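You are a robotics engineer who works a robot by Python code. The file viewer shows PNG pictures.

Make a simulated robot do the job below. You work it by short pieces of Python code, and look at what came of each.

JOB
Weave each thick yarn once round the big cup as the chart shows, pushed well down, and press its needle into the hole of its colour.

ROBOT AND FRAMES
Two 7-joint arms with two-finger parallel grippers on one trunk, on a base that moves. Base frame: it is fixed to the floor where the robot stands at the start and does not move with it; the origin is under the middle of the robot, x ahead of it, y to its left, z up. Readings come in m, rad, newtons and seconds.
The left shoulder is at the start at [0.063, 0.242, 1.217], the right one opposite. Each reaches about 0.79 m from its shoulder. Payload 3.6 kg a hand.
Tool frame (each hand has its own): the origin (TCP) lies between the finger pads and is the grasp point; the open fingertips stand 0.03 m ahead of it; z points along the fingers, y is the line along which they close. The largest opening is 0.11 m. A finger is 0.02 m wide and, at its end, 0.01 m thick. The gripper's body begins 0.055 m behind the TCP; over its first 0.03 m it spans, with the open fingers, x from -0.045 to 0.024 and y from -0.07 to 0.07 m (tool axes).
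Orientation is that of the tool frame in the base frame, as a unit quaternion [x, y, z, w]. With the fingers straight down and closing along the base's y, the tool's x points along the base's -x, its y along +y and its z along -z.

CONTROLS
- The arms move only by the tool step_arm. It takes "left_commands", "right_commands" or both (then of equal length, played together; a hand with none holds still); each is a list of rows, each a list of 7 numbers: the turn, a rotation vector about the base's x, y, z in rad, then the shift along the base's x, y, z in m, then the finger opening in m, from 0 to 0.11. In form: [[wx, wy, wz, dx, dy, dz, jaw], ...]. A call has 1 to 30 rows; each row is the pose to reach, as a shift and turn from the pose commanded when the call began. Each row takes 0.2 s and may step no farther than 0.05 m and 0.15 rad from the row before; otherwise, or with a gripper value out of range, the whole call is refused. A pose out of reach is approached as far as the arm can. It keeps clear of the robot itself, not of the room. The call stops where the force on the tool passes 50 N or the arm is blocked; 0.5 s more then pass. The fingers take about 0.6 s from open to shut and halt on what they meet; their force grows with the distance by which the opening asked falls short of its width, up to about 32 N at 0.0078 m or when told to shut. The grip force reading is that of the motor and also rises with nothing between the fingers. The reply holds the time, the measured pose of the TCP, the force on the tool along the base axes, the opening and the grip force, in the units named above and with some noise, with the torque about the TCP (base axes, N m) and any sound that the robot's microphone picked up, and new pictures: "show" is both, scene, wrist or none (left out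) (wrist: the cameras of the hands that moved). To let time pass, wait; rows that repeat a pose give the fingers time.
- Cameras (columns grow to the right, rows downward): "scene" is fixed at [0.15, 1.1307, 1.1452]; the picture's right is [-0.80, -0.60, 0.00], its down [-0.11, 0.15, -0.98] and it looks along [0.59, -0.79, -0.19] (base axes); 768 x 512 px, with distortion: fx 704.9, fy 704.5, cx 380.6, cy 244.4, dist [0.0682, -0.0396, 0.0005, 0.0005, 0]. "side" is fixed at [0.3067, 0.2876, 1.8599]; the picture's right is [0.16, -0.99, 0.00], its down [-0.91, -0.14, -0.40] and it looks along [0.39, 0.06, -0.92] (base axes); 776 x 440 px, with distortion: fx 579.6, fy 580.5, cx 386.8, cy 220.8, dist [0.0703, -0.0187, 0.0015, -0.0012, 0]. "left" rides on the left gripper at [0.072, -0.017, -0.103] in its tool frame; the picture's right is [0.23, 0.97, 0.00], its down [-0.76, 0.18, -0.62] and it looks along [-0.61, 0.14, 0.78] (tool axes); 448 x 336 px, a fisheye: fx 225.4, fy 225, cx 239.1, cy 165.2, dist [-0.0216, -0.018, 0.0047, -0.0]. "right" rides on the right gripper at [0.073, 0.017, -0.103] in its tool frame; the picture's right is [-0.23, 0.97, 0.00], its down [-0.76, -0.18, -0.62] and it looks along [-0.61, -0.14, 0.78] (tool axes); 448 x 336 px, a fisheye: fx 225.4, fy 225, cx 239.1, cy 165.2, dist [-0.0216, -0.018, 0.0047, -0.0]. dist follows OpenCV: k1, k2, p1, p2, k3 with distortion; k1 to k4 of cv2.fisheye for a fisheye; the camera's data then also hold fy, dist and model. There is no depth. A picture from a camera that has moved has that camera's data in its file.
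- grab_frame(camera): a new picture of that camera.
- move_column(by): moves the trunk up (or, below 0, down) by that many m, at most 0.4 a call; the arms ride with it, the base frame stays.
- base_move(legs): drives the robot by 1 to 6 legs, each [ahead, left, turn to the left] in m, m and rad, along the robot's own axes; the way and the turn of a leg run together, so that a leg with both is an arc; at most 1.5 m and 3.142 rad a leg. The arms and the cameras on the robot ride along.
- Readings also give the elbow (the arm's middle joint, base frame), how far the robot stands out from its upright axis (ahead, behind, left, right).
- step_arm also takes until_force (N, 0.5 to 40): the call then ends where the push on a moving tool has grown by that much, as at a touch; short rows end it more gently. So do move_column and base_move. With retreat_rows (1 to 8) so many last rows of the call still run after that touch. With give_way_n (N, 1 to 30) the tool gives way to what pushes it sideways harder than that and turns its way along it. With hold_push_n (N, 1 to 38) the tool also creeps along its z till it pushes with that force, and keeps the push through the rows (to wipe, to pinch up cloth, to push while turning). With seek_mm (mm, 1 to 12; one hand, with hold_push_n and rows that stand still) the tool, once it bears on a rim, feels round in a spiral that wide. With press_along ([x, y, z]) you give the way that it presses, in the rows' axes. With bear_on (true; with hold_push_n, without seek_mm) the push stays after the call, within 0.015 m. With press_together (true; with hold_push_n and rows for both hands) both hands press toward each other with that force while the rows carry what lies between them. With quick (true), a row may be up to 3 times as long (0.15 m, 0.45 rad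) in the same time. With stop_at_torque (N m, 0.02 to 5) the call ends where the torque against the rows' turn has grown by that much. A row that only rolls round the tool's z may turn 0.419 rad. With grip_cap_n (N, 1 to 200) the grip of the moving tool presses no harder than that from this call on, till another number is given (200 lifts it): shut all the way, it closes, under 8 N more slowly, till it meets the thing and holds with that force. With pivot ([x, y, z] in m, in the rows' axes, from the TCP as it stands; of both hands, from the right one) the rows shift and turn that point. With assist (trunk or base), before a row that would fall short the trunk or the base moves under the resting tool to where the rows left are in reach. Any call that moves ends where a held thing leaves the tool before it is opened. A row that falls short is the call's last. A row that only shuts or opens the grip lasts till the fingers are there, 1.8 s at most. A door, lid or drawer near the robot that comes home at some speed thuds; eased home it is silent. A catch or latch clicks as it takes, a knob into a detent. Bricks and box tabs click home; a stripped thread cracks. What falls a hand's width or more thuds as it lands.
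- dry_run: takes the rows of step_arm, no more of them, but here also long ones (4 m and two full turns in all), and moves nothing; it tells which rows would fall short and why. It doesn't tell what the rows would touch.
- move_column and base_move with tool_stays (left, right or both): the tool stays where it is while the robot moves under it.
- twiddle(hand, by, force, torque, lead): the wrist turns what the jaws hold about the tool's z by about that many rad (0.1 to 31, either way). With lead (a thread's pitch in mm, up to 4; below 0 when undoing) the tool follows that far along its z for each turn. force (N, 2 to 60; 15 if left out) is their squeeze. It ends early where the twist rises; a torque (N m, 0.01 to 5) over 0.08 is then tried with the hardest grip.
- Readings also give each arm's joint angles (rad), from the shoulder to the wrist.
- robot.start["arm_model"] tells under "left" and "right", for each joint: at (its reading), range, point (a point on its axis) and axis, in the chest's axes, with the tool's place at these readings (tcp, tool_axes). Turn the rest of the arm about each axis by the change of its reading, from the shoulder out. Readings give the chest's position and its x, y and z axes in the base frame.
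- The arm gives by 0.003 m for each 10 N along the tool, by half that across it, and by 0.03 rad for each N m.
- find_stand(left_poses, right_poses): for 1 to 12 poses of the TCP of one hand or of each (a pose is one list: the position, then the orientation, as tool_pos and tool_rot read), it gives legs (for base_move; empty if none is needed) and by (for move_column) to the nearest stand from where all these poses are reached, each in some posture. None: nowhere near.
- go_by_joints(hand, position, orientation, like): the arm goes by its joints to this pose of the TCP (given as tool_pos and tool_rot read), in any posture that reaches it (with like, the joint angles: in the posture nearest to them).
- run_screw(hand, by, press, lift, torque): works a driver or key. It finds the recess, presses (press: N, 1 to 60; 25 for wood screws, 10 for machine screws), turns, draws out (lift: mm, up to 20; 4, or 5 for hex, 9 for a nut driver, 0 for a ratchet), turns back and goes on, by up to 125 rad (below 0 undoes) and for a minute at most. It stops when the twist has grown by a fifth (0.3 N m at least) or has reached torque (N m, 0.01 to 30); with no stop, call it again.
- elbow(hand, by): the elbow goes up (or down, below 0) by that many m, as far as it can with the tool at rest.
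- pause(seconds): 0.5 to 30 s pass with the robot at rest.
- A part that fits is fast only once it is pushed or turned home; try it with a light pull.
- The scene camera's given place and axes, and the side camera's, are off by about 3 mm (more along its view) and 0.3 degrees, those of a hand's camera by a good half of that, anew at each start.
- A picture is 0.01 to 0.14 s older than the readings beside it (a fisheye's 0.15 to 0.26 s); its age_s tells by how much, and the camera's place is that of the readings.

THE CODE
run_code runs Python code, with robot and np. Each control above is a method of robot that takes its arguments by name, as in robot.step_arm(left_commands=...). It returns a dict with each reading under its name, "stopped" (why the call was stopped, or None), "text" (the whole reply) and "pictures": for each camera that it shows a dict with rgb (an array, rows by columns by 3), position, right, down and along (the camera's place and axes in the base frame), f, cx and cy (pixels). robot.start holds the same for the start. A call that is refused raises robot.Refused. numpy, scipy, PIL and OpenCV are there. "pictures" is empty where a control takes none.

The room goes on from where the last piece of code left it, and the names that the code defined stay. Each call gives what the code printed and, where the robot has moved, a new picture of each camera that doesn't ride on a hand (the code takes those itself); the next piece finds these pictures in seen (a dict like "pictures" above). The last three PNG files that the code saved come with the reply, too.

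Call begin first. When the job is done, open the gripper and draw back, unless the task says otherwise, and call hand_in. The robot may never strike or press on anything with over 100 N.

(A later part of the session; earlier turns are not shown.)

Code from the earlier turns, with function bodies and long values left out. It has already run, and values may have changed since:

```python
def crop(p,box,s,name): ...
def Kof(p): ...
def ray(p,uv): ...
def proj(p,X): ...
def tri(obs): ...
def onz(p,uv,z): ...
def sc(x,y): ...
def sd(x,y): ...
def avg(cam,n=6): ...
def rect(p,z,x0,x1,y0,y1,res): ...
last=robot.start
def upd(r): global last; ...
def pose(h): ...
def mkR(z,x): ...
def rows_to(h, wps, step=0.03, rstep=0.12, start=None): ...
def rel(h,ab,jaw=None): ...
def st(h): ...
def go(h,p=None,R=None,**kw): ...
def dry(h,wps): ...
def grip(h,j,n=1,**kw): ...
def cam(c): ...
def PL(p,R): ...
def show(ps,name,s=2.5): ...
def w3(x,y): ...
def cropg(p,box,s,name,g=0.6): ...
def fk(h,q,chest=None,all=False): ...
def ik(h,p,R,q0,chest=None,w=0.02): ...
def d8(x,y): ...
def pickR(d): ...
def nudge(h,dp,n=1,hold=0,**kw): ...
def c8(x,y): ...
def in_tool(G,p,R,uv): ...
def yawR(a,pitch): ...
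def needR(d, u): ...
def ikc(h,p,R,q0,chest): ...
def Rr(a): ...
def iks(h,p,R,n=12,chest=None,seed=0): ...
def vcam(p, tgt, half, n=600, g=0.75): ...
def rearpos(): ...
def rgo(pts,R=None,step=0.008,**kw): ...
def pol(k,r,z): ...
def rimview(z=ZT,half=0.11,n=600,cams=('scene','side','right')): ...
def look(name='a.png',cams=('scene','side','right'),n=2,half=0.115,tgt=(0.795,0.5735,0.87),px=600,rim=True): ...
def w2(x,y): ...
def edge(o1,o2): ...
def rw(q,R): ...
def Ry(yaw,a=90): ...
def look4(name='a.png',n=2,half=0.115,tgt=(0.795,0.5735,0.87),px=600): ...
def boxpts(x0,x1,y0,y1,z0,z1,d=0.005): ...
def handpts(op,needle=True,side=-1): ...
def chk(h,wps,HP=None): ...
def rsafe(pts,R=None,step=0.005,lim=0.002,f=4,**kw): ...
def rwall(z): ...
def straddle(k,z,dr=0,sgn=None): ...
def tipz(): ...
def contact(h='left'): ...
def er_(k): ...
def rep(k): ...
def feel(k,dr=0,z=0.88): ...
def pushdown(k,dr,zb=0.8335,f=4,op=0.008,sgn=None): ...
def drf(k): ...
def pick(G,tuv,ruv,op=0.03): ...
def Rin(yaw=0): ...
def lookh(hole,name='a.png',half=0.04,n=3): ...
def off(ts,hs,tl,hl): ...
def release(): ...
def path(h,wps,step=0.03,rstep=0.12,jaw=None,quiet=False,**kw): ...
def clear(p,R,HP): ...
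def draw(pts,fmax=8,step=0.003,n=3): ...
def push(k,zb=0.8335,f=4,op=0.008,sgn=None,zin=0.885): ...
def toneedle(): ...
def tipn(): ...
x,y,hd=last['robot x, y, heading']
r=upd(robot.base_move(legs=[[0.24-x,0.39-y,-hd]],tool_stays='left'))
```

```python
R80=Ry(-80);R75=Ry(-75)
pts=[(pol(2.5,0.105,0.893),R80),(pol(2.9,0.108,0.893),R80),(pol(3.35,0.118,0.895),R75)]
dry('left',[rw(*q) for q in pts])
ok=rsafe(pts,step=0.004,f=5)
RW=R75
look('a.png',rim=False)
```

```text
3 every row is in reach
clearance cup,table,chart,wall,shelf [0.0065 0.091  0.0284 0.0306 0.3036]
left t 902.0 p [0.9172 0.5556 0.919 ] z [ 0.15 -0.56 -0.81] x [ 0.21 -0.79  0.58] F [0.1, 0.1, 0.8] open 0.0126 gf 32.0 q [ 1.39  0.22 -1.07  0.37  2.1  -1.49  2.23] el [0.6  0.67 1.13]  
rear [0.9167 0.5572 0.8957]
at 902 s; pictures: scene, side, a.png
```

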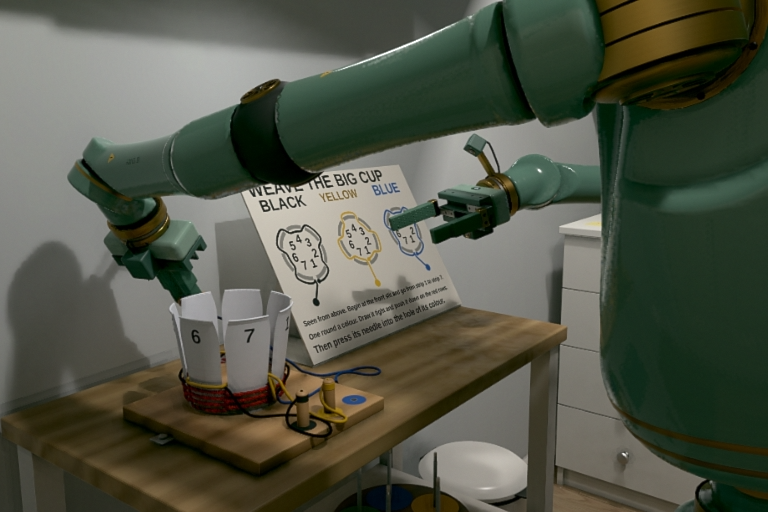

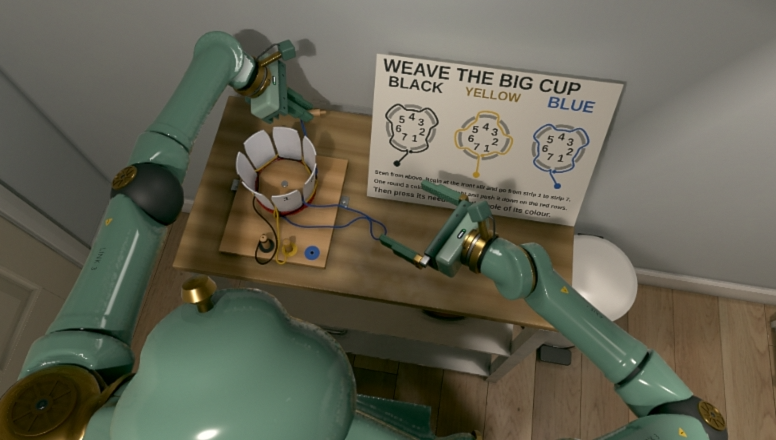

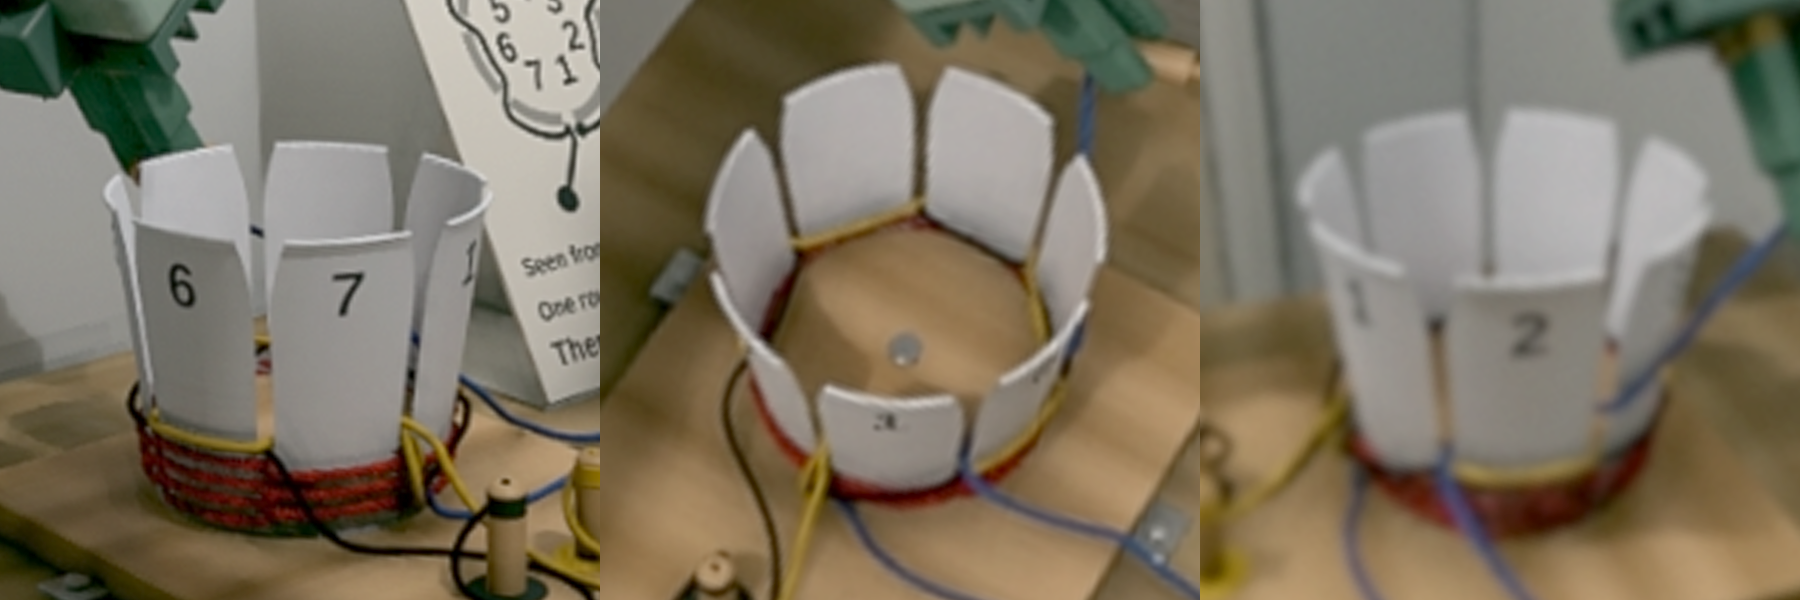

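```python
RW=R75
ok=rsafe([pol(3.1,0.105,0.91),pol(3.05,0.095,0.925),pol(3.03,0.074,0.925),pol(3.03,0.04,0.925),[0.815,0.585,0.925]],step=0.004,f=5)
look('a.png',rim=False)
```

```text
clearance cup,table,chart,wall,shelf [0.005  0.106  0.0732 0.0328 0.2793]
left t 910.1 p [0.8141 0.5821 0.9476] z [ 0.15 -0.55 -0.82] x [ 0.22 -0.79  0.57] F [0.3, -1.1, 0.1] open 0.0126 gf 32.2 q [ 1.22  0.75 -1.12  1.4   2.03 -1.38  2.72] el [0.53 0.82 1.1 ]  
rear [0.8135 0.5839 0.9243]
at 910 s; pictures: scene, side, a.png
```

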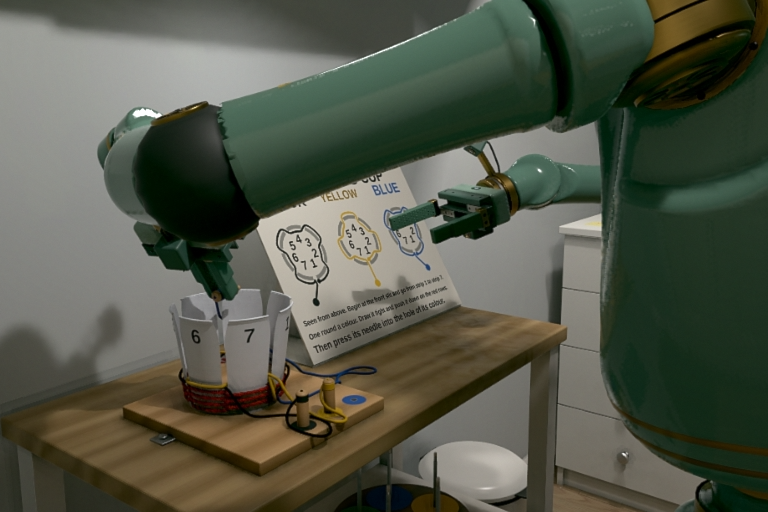

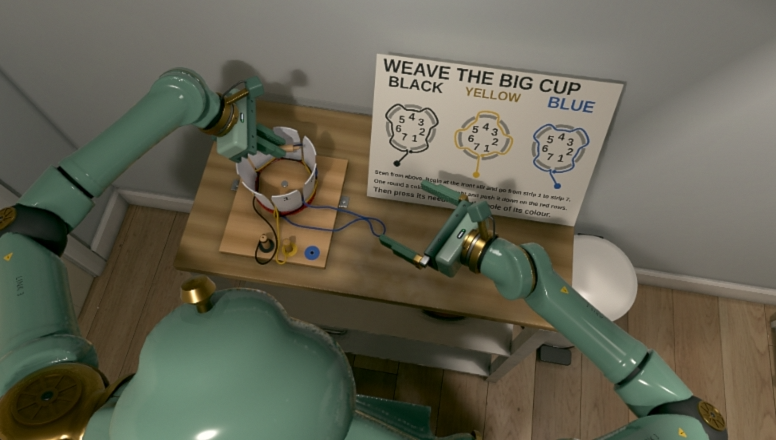

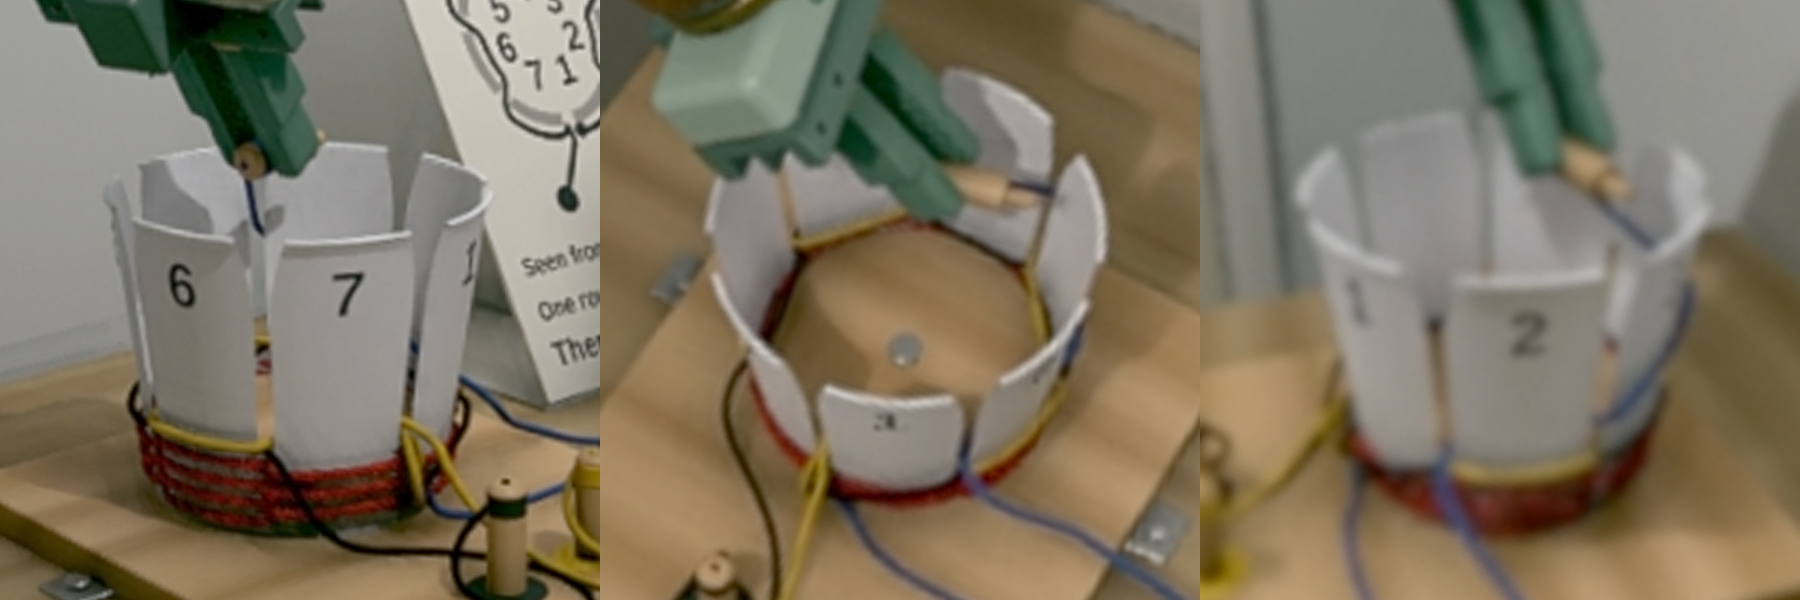

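```python
ok=rsafe([[0.805,0.60,0.90],[0.785,0.615,0.888],[0.80,0.61,0.90]],step=0.004,f=5)
if ok: ok=rsafe([pol(4.1,0.04,0.925),pol(4.05,0.074,0.925),pol(4.1,0.095,0.925)],step=0.004,f=5)
look('a.png',rim=False)
```

```text
clearance cup,table,chart,wall,shelf [0.008  0.086  0.138  0.1344 0.2832]
left t 914.6 p [0.802  0.6073 0.9252] z [ 0.15 -0.55 -0.82] x [ 0.22 -0.79  0.57] F [-0.5, -1.3, -0.2] open 0.0126 gf 32.0 q [ 1.15  0.81 -1.11  1.42  2.04 -1.35  2.64] el [0.51 0.83 1.1 ]  
rear [0.8014 0.6091 0.9019]
clearance cup,table,chart,wall,shelf [0.005  0.1024 0.139  0.0659 0.2793]
left t 920.3 p [0.8809 0.6211 0.9469] z [ 0.15 -0.55 -0.82] x [ 0.21 -0.79  0.57] F [0.8, -0.4, -0.4] open 0.0126 gf 32.1 q [ 1.3   0.57 -1.07  0.9   2.13 -1.52  2.45] el [0.57 0.77 1.11]  
rear [0.8806 0.6229 0.9236]
at 920 s; pictures: scene, side, a.png
```

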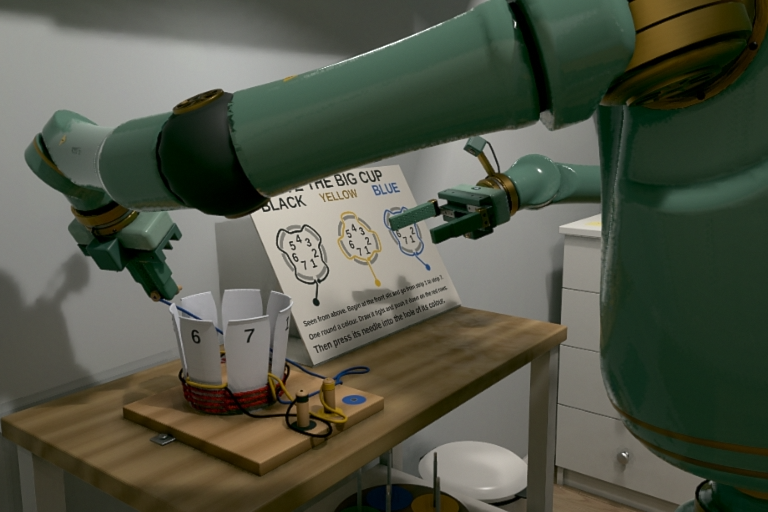

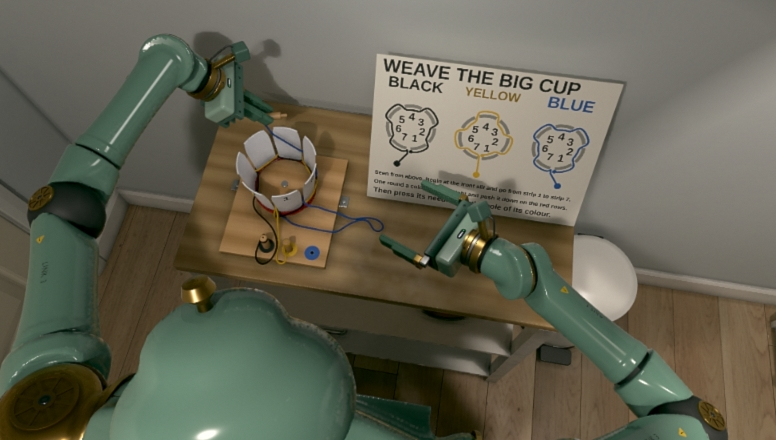

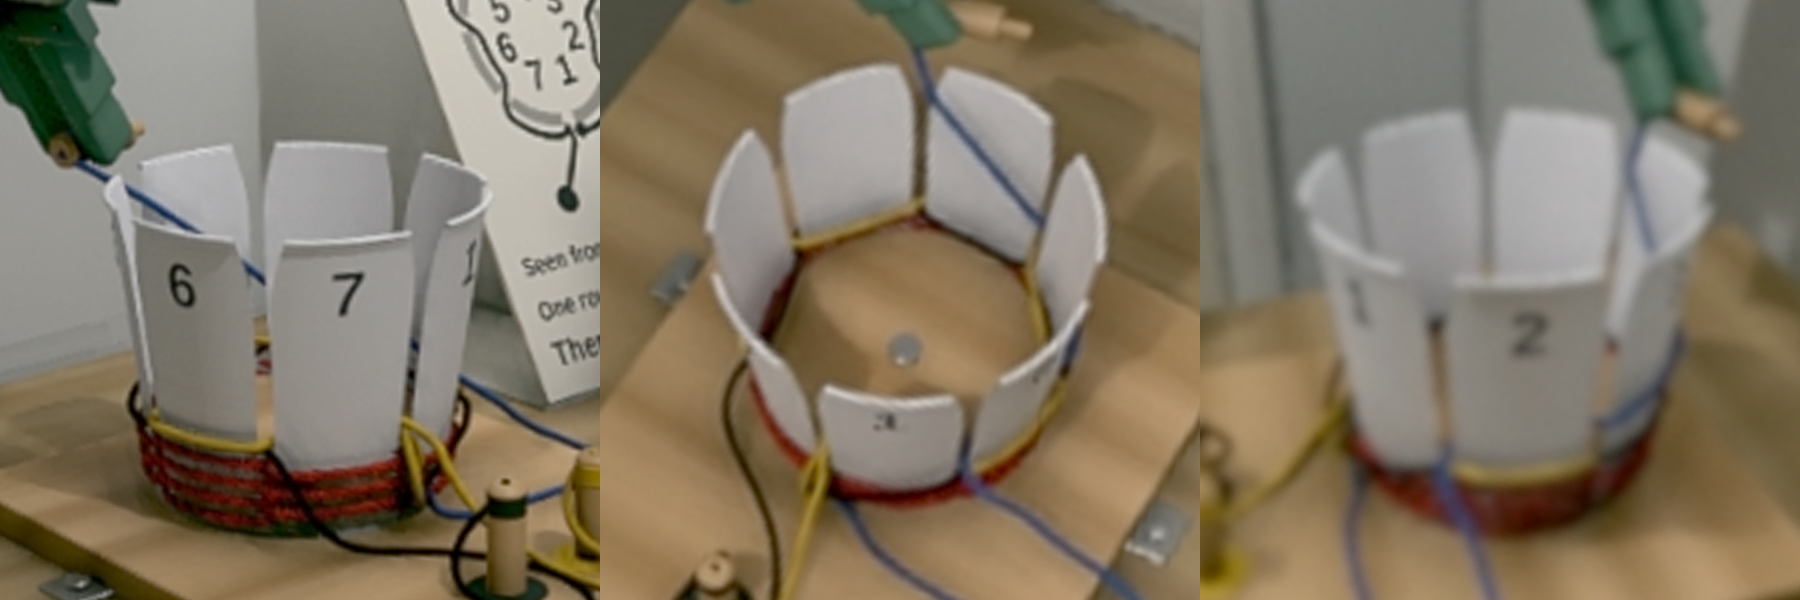

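```python
pts=[pol(4.15,0.107,0.905),pol(4.35,0.123,0.882),[0.869,0.697,0.858],[0.846,0.73,0.85]]
dry('left',[rw(q,RW) for q in pts])
ok=rsafe(pts,step=0.004,f=5)
look('a.png',rim=False)
```

```text
4 every row is in reach
clearance cup,table,chart,wall,shelf [0.0031 0.0526 0.1618 0.0582 0.2843]
left t 929.1 p [0.8461 0.7286 0.8727] z [ 0.15 -0.56 -0.82] x [ 0.22 -0.79  0.58] F [-0.3, -0.3, 0.4] open 0.0126 gf 31.8 q [ 1.16  0.66 -0.96  0.72  2.19 -1.56  2.13] el [0.54 0.8  1.09]  
rear [0.8455 0.7302 0.8494]
at 929 s; pictures: scene, side, a.png
```

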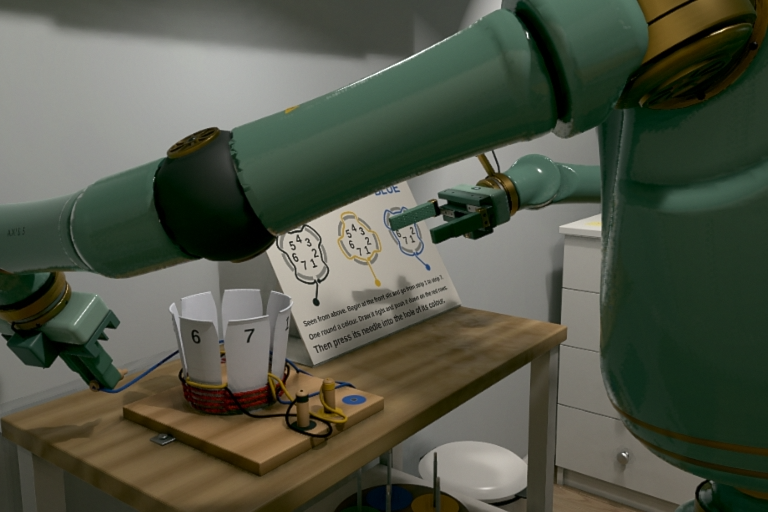

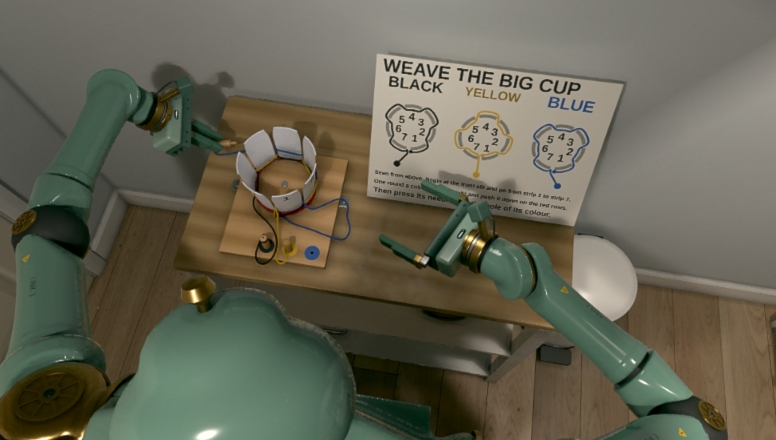

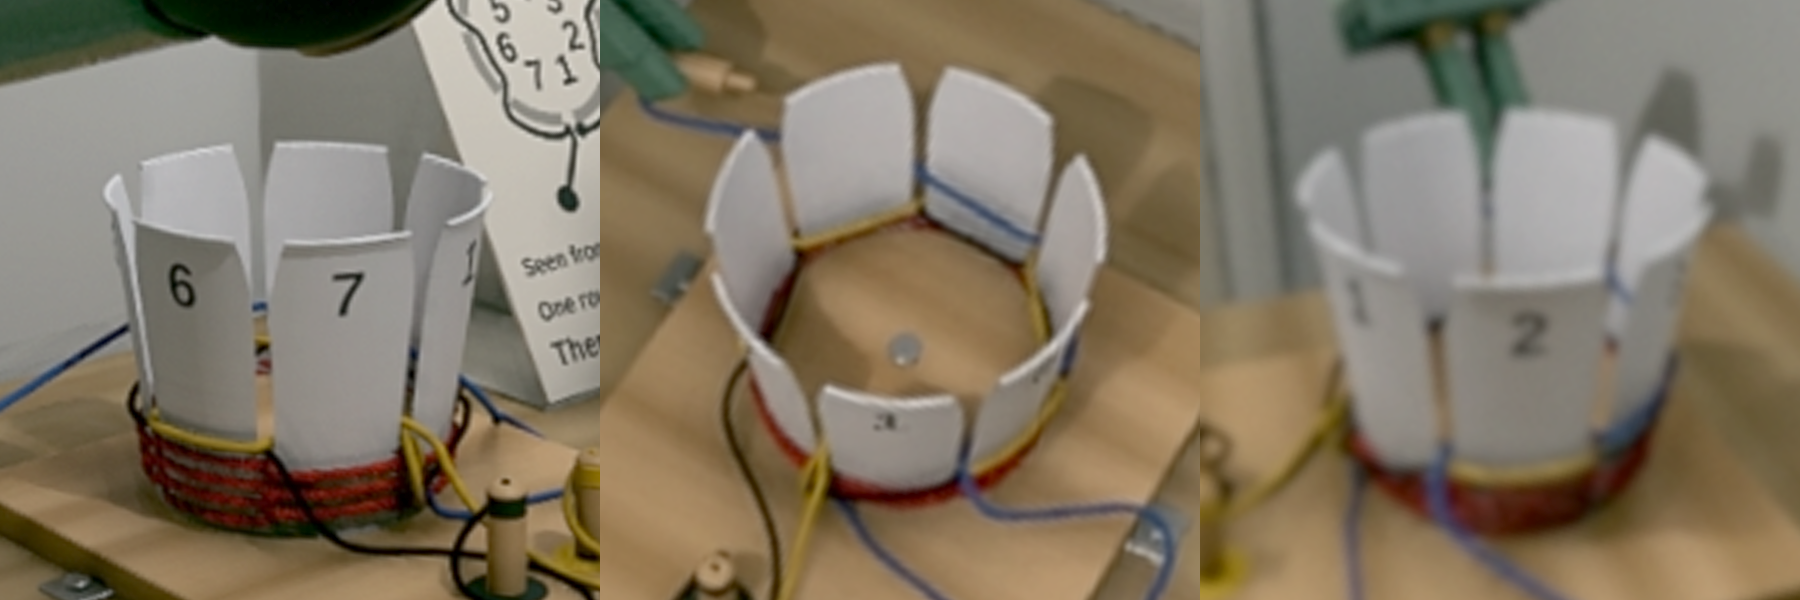

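```python
ok=rsafe([[0.834,0.718,0.89],[0.825,0.70,0.925],pol(5.03,0.074,0.925),pol(5.03,0.04,0.925)],step=0.004,f=5)
look('a.png',rim=False)
```

```text
clearance cup,table,chart,wall,shelf [0.005  0.0669 0.1648 0.1025 0.2793]
left t 939.4 p [0.8078 0.6128 0.9466] z [ 0.15 -0.55 -0.82] x [ 0.21 -0.79  0.57] F [-0.9, -0.6, -1.0] open 0.0126 gf 31.5 q [ 1.18  0.82 -1.1   1.42  2.07 -1.39  2.66] el [0.51 0.84 1.11]  
rear [0.8074 0.6146 0.9233]
at 939 s; pictures: scene, side, a.png
```

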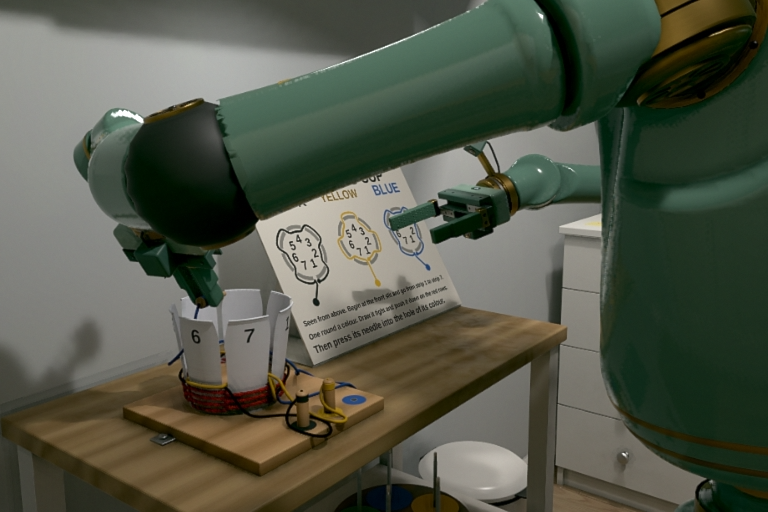

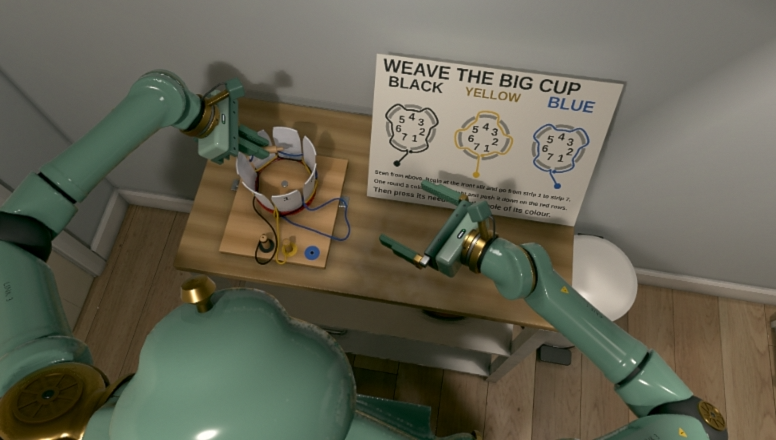

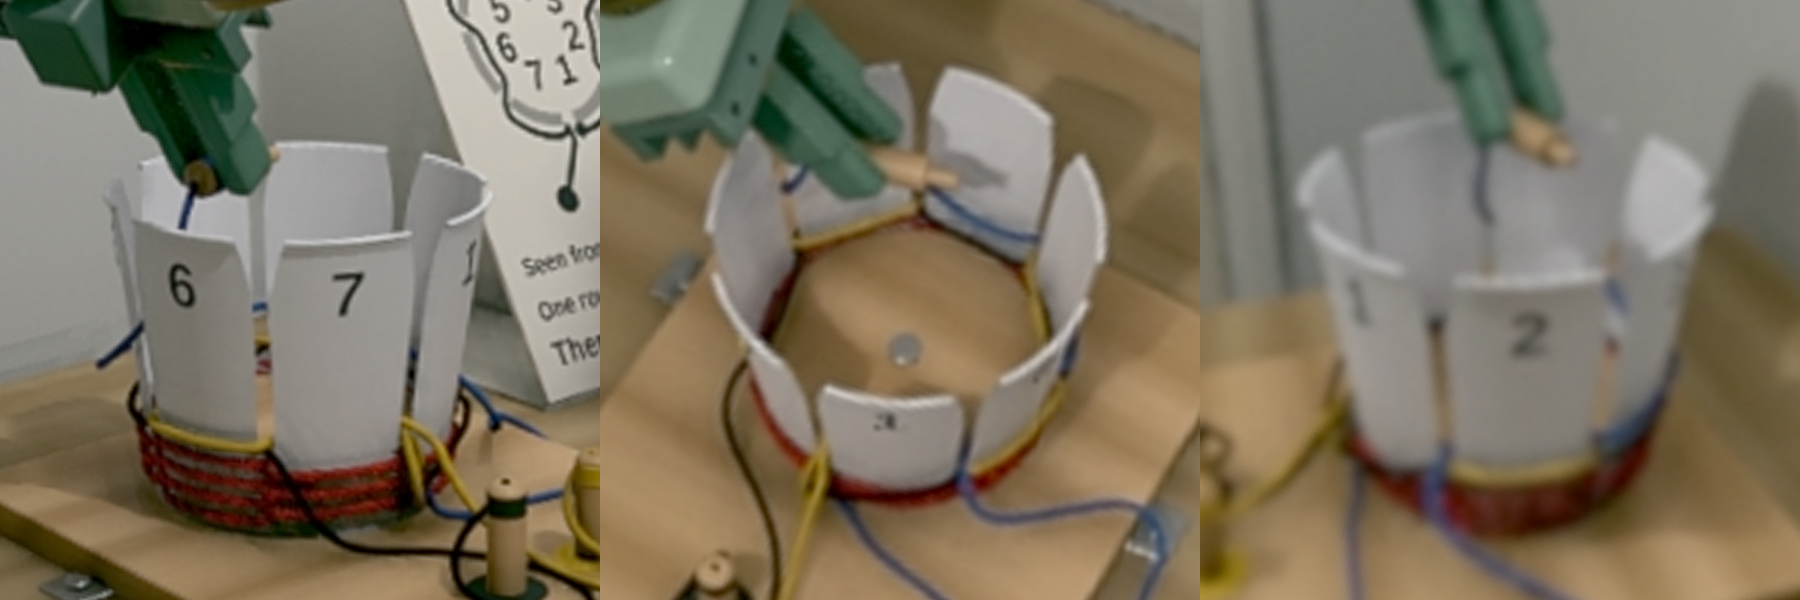

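```python
RW=R80
ok=rsafe([[0.79,0.595,0.91],[0.772,0.572,0.89],[0.772,0.58,0.90]],step=0.004,f=5)
if ok: ok=rsafe([pol(6.12,0.04,0.925),pol(6.05,0.074,0.925),pol(6.1,0.095,0.925)],step=0.004,f=5)
look('a.png',rim=False)
```

```text
clearance cup,table,chart,wall,shelf [0.0118 0.088  0.1371 0.1424 0.2832]
left t 944.1 p [0.7734 0.5769 0.9249] z [ 0.1  -0.57 -0.82] x [ 0.14 -0.8   0.58] F [0.0, 0.6, -0.3] open 0.0126 gf 32.0 q [ 1.12  0.82 -1.12  1.54  2.02 -1.34  2.67] el [0.51 0.84 1.09]  
rear [0.773  0.5786 0.9016]
clearance cup,table,chart,wall,shelf [0.005  0.1029 0.1492 0.1718 0.2793]
left t 949.3 p [0.7324 0.6405 0.9487] z [ 0.1  -0.56 -0.82] x [ 0.14 -0.81  0.57] F [0.6, -0.5, -0.3] open 0.0126 gf 32.0 q [ 1.09  1.05 -1.08  1.7   2.13 -1.36  2.62] el [0.46 0.88 1.12]  
rear [0.7321 0.6424 0.9254]
at 949 s; pictures: scene, side, a.png
```

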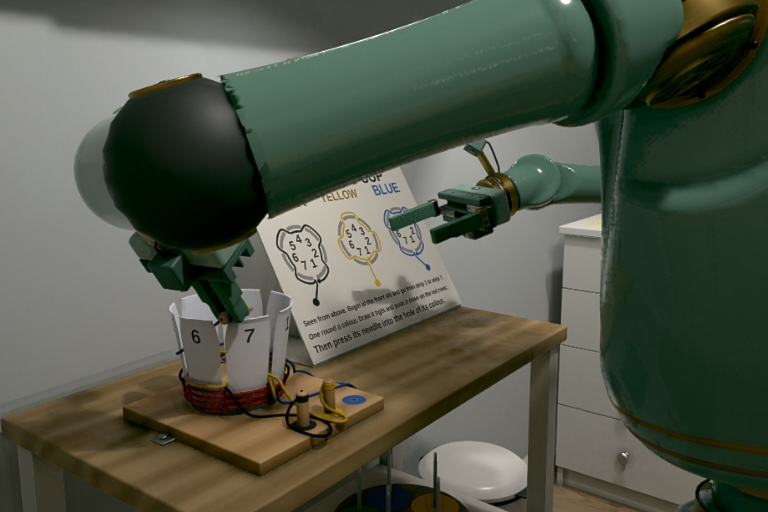

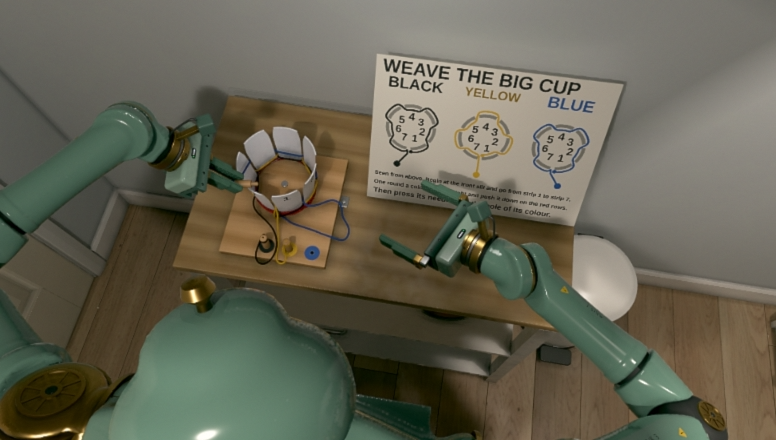

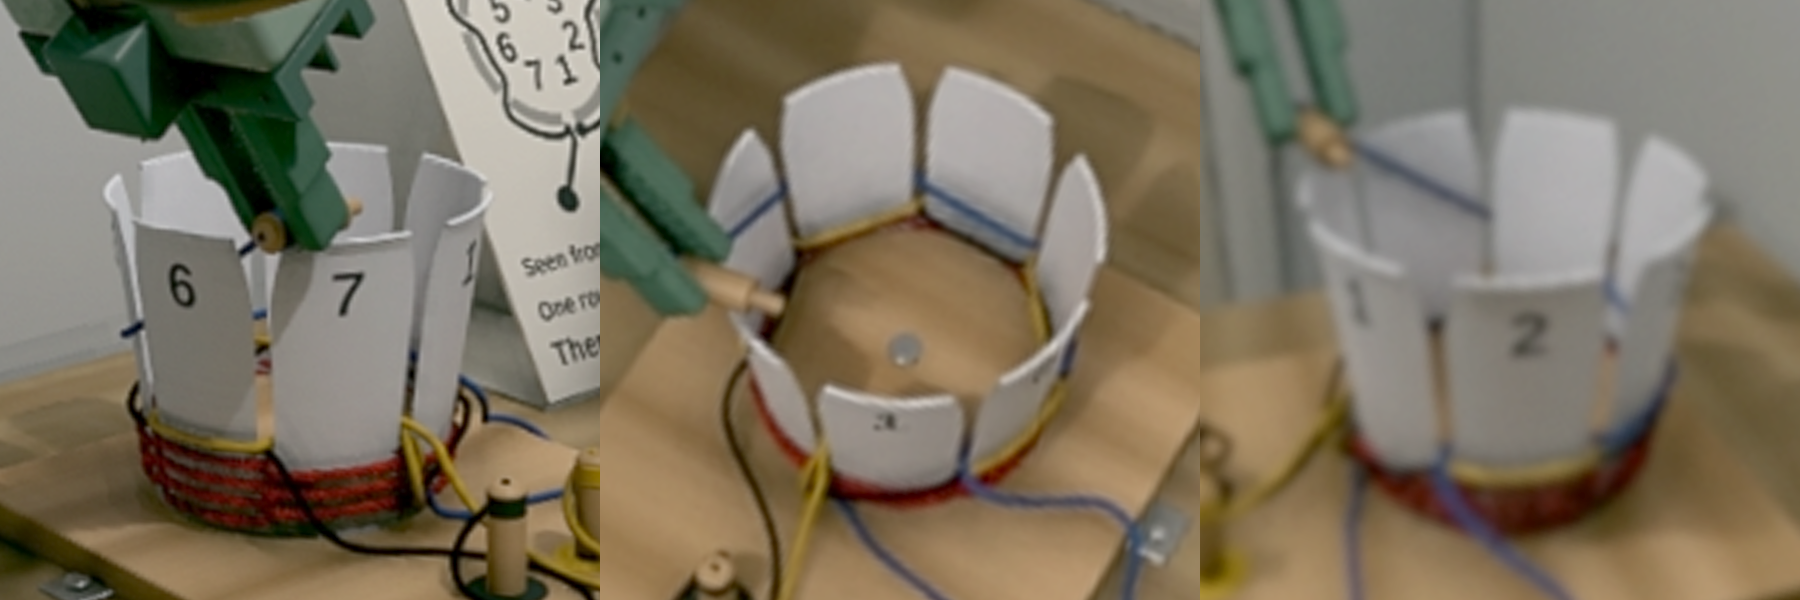

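```python
go('right',[0.67,0.2,1.0])
RW=Ry(-98,72)
pts=[([0.70,0.645,0.924],Ry(-90,88)),([0.675,0.655,0.89],Ry(-94,80)),[0.66,0.65,0.86],[0.655,0.61,0.864],[0.655,0.53,0.864]]
dry('left',[rw(*q) if isinstance(q,tuple) else rw(q,RW) for q in pts])
ok=rsafe(pts,step=0.004,f=5)
look('a.png',rim=False,half=0.15,tgt=(0.77,0.55,0.85))
```

```text
right t 950.6 p [0.668  0.2013 1.0012] z [ 0.43  0.86 -0.26] x [0.12 0.23 0.97] F [0.7, 0.4, -1.7] open 0.1099 gf 0.1 q [ 0.39  1.18 -0.62  2.13 -1.14  0.48 -1.23] el [ 0.36 -0.14  1.09]  
5 every row is in reach
clearance cup,table,chart,wall,shelf [0.0049 0.0533 0.1962 0.2171 0.2787]
left t 964.4 p [0.6483 0.5287 0.8841] z [ 0.17 -0.6  -0.78] x [-0.29 -0.79  0.55] F [1.2, 1.9, 0.2] open 0.0126 gf 32.2 q [ 0.8   0.98 -1.1   2.07  1.53 -1.03  2.51] el [0.43 0.87 1.06]  
rear [0.6556 0.5295 0.8619]
at 965 s; pictures: scene, side, a.png
```

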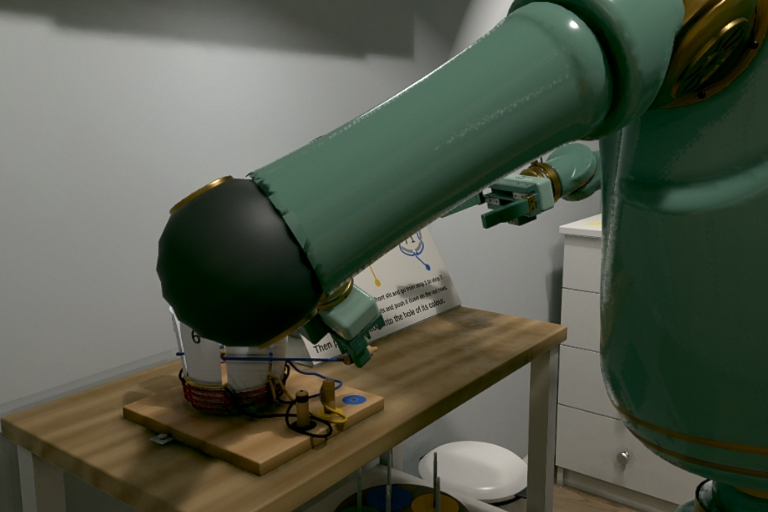

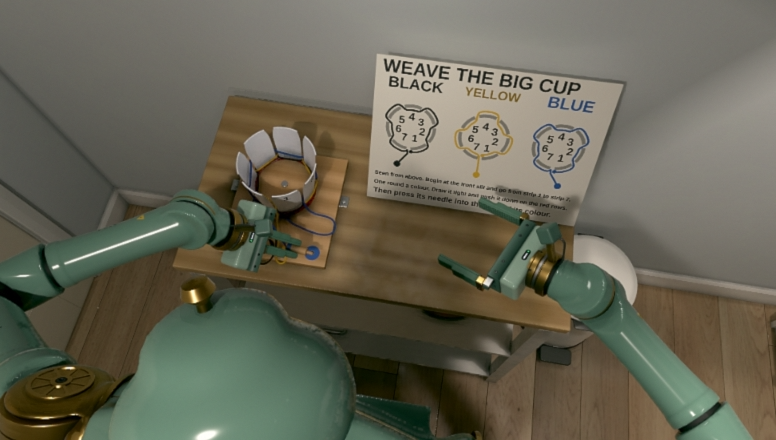

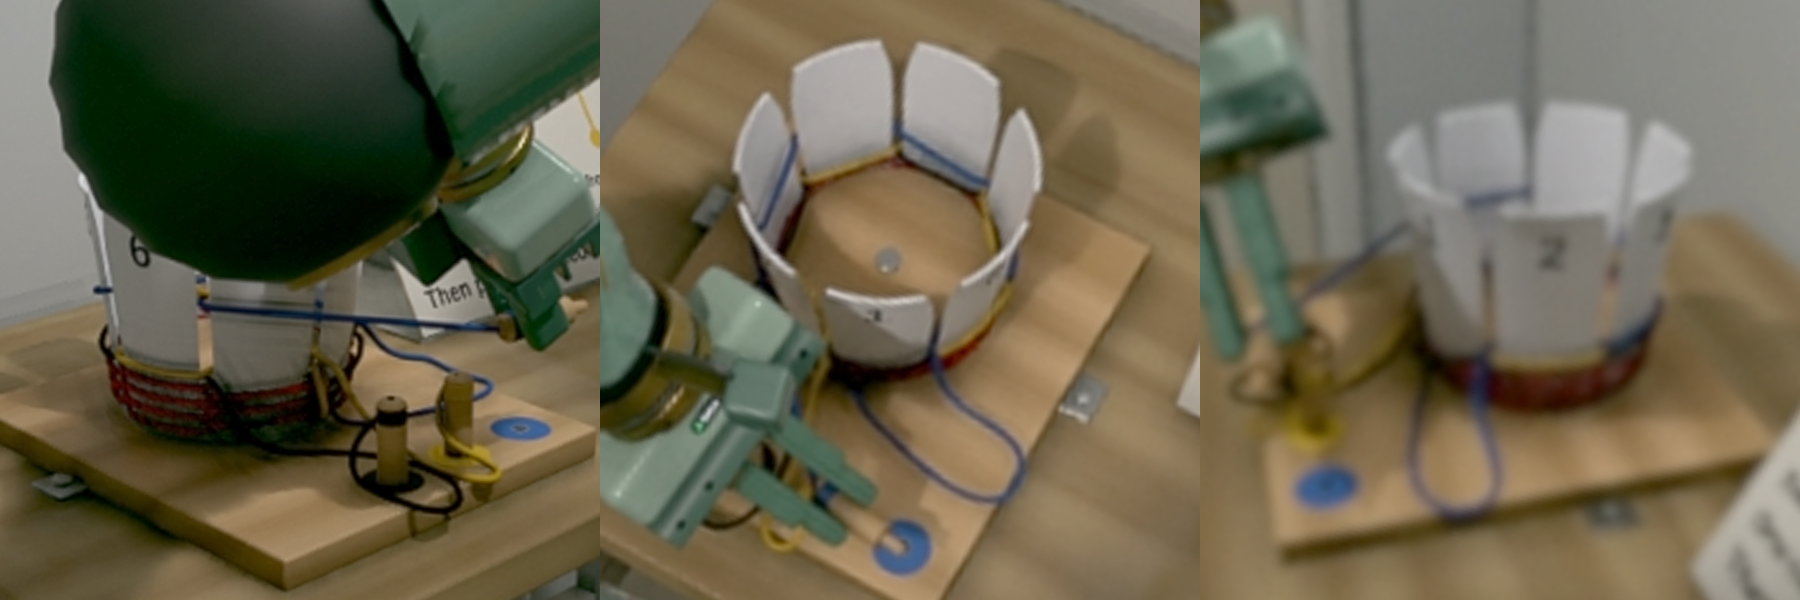

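```python
RW=Ry(-102,78)
ok=draw([([0.655,0.485,0.858],Ry(-98,72)),([0.655,0.45,0.835],Ry(-100,74)),[0.655,0.41,0.815],[0.655,0.385,0.81]],fmax=7,step=0.004,n=5)
look('a.png',rim=False,half=0.15,tgt=(0.77,0.55,0.85))
```

```text
clearance cup,table,chart,wall,shelf [0.0113 0.0197 0.1235 0.2848 0.3409]
[1.3, 1.4, 2.3, 1.5, 1.0, 1.1, 1.6, 1.6, 2.5]
left t 978.0 p [0.65   0.3861 0.8318] z [ 0.05 -0.6  -0.8 ] x [-0.29 -0.77  0.56] F [0.5, 2.4, 0.4] open 0.0126 gf 32.3 q [ 0.86  0.5  -1.24  1.78  1.4  -1.15  2.68] el [0.5  0.75 1.  ]  
[0.6552 0.3868 0.809 ]
at 978 s; pictures: scene, side, a.png
```

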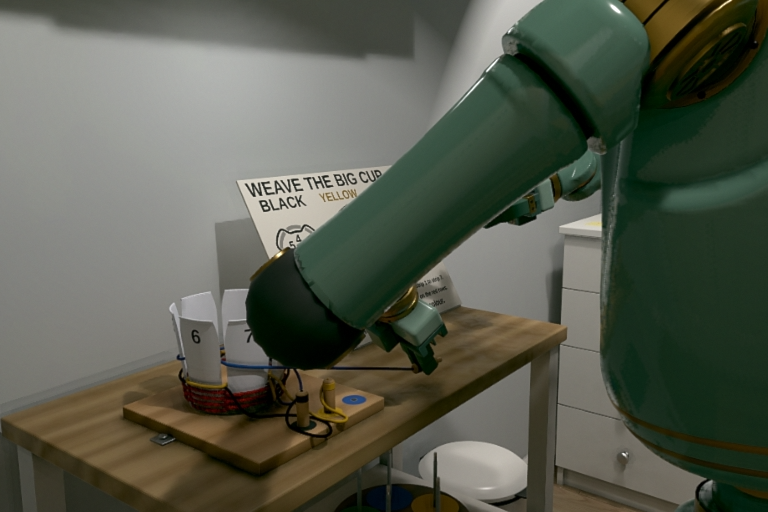

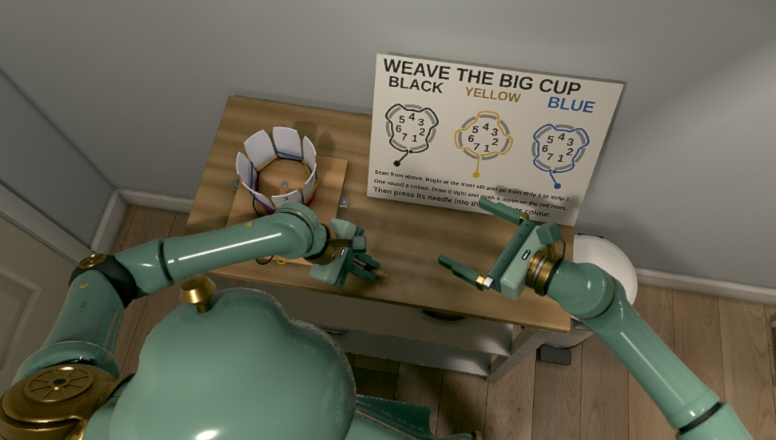

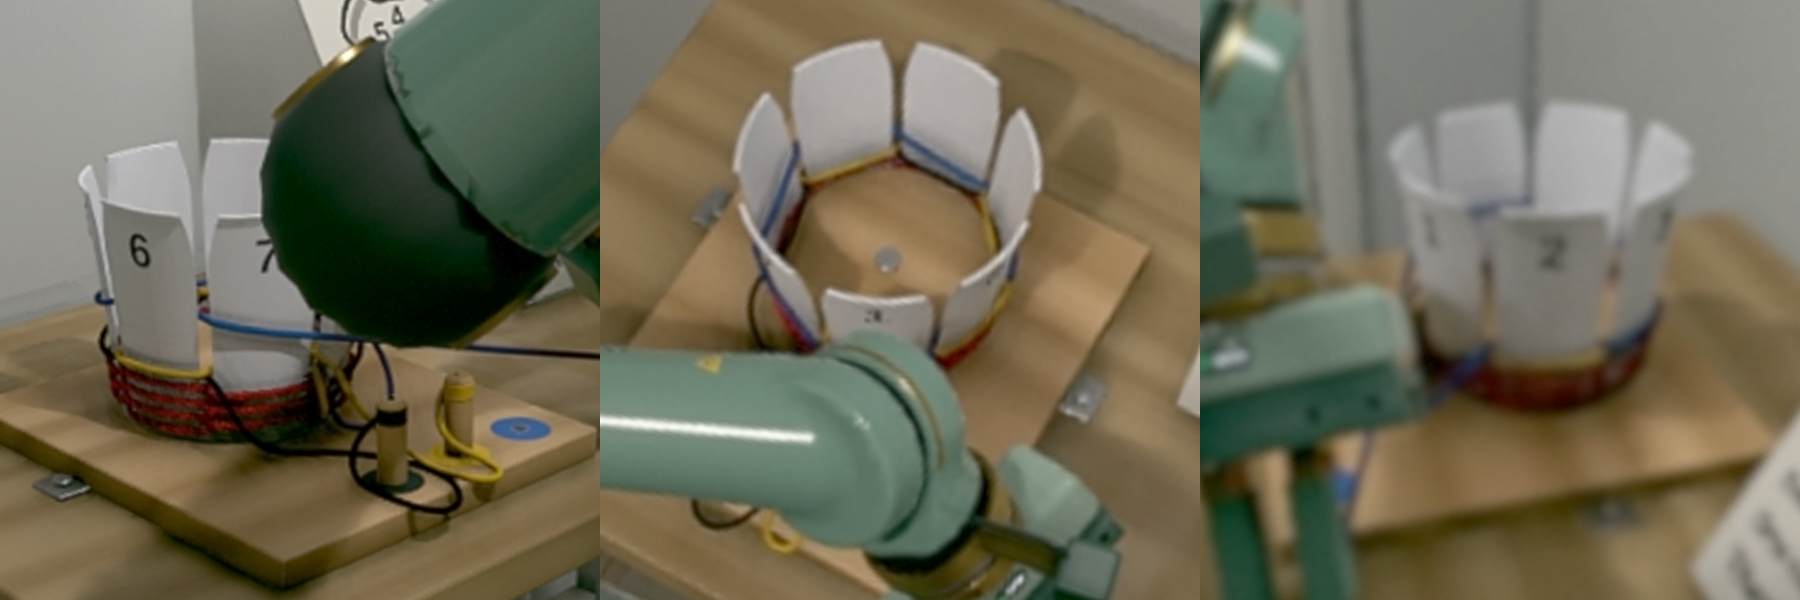

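```python
upd(robot.elbow(hand='left',by=0.06));st('left')
RW=Ry(-105,85)
ok=draw([[0.65,0.345,0.806],[0.645,0.32,0.805]],fmax=4.5,step=0.003,n=3)
look('a.png',rim=False,half=0.13,tgt=(0.77,0.55,0.85))
```

```text
left t 979.2 p [0.6492 0.3841 0.8328] z [ 0.05 -0.6  -0.8 ] x [-0.29 -0.77  0.56] F [-0.1, 1.6, -0.4] open 0.0126 gf 32.0 q [ 1.14  0.54 -1.6   1.78  1.41 -0.87  2.74] el [0.54 0.76 1.06]  
clearance cup,table,chart,wall,shelf [0.0557 0.0166 0.1117 0.2786 0.3909]
halt [1.8, 1.7, 1.5, 2.2, 4.6]
left t 984.6 p [0.6477 0.3417 0.8296] z [-0.08 -0.57 -0.82] x [-0.27 -0.77  0.57] F [1.8, 4.2, 0.5] open 0.0126 gf 31.8 q [ 1.17  0.38 -1.61  1.61  1.63 -0.96  2.68] el [0.56 0.72 1.05]  
[0.6503 0.3429 0.8064]
at 985 s; pictures: scene, side, a.png
```

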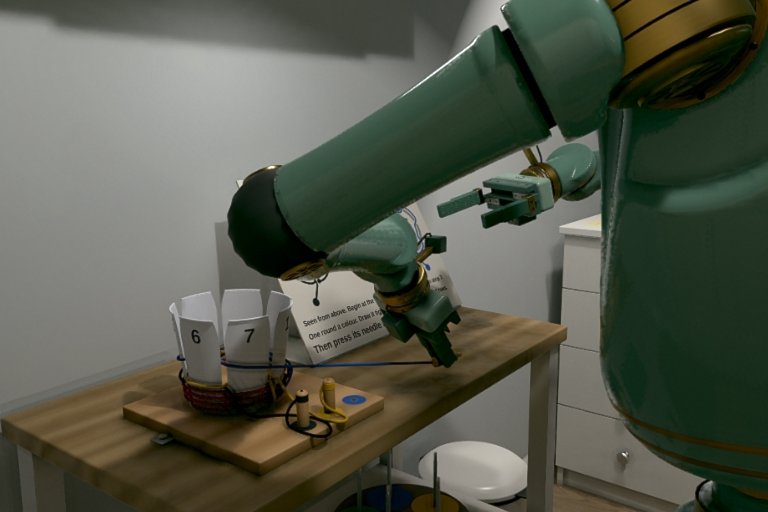

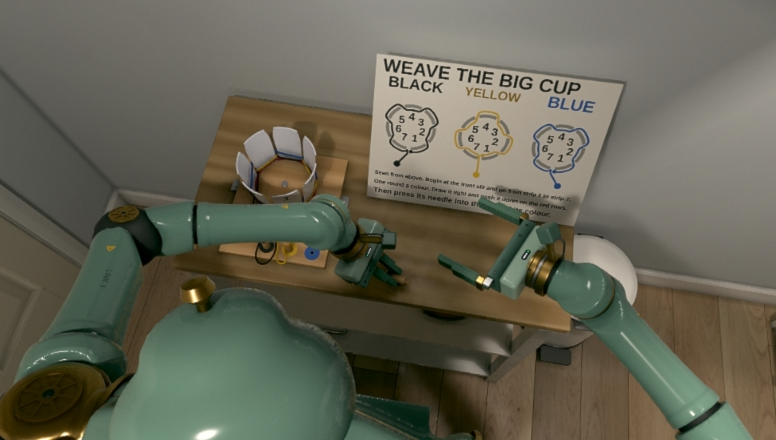

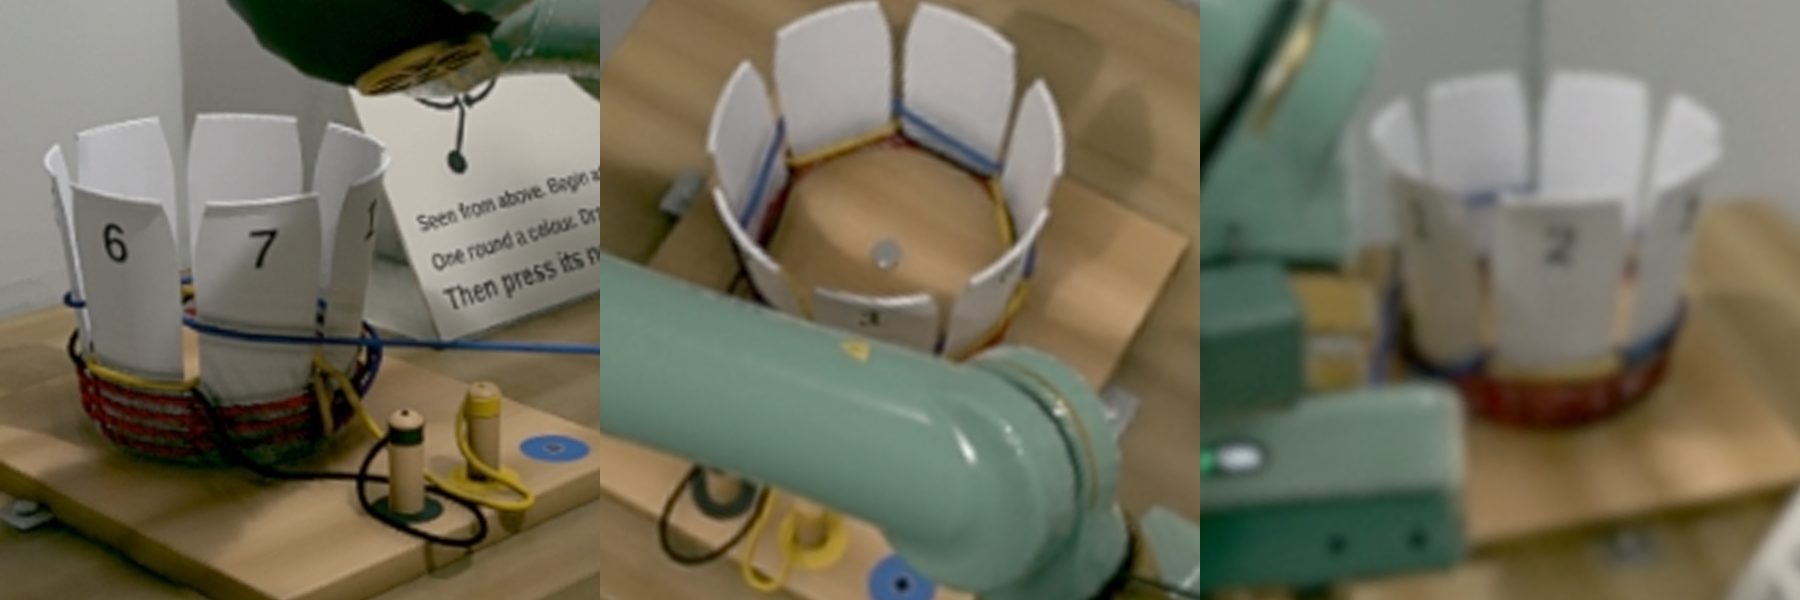

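```python
RW=Ry(-105,90)
ok=rsafe([[0.655,0.36,0.805],[0.662,0.385,0.80]],f=8)
nudge('left',[0,0,-0.016],12,until_force=2.5)
parkp,parkR=pose('left');print(parkp,last['stopped'])
```

```text
clearance cup,table,chart,wall,shelf [0.0302 0.013  0.094  0.2606 0.3958]
left t 987.3 p [0.6619 0.3815 0.8246] z [-0.15 -0.55 -0.82] x [-0.21 -0.79  0.57] F [0.9, -1.0, 1.2] open 0.0126 gf 32.0 q [ 1.17  0.44 -1.58  1.56  1.83 -1.04  2.55] el [0.56 0.73 1.06]  
rear [0.6624 0.3832 0.8013]
left t 990.1 p [0.6616 0.38   0.8112] z [-0.15 -0.55 -0.82] x [-0.21 -0.79  0.57] F [-1.1, 0.4, 0.4] open 0.0126 gf 31.5 q [ 1.15  0.43 -1.58  1.52  1.83 -1.02  2.52] el [0.56 0.73 1.05] STOP stopped in row 11 (left hand): the force on the tool changed by as much as was asked; the commanded pose now lies on the row's line, as far along as the tool got
[0.6616 0.38   0.8112] stopped in row 11 (left hand): the force on the tool changed by as much as was asked; the commanded pose now lies on the row's line, as far along as the tool got
at 990 s; pictures: scene, side
```

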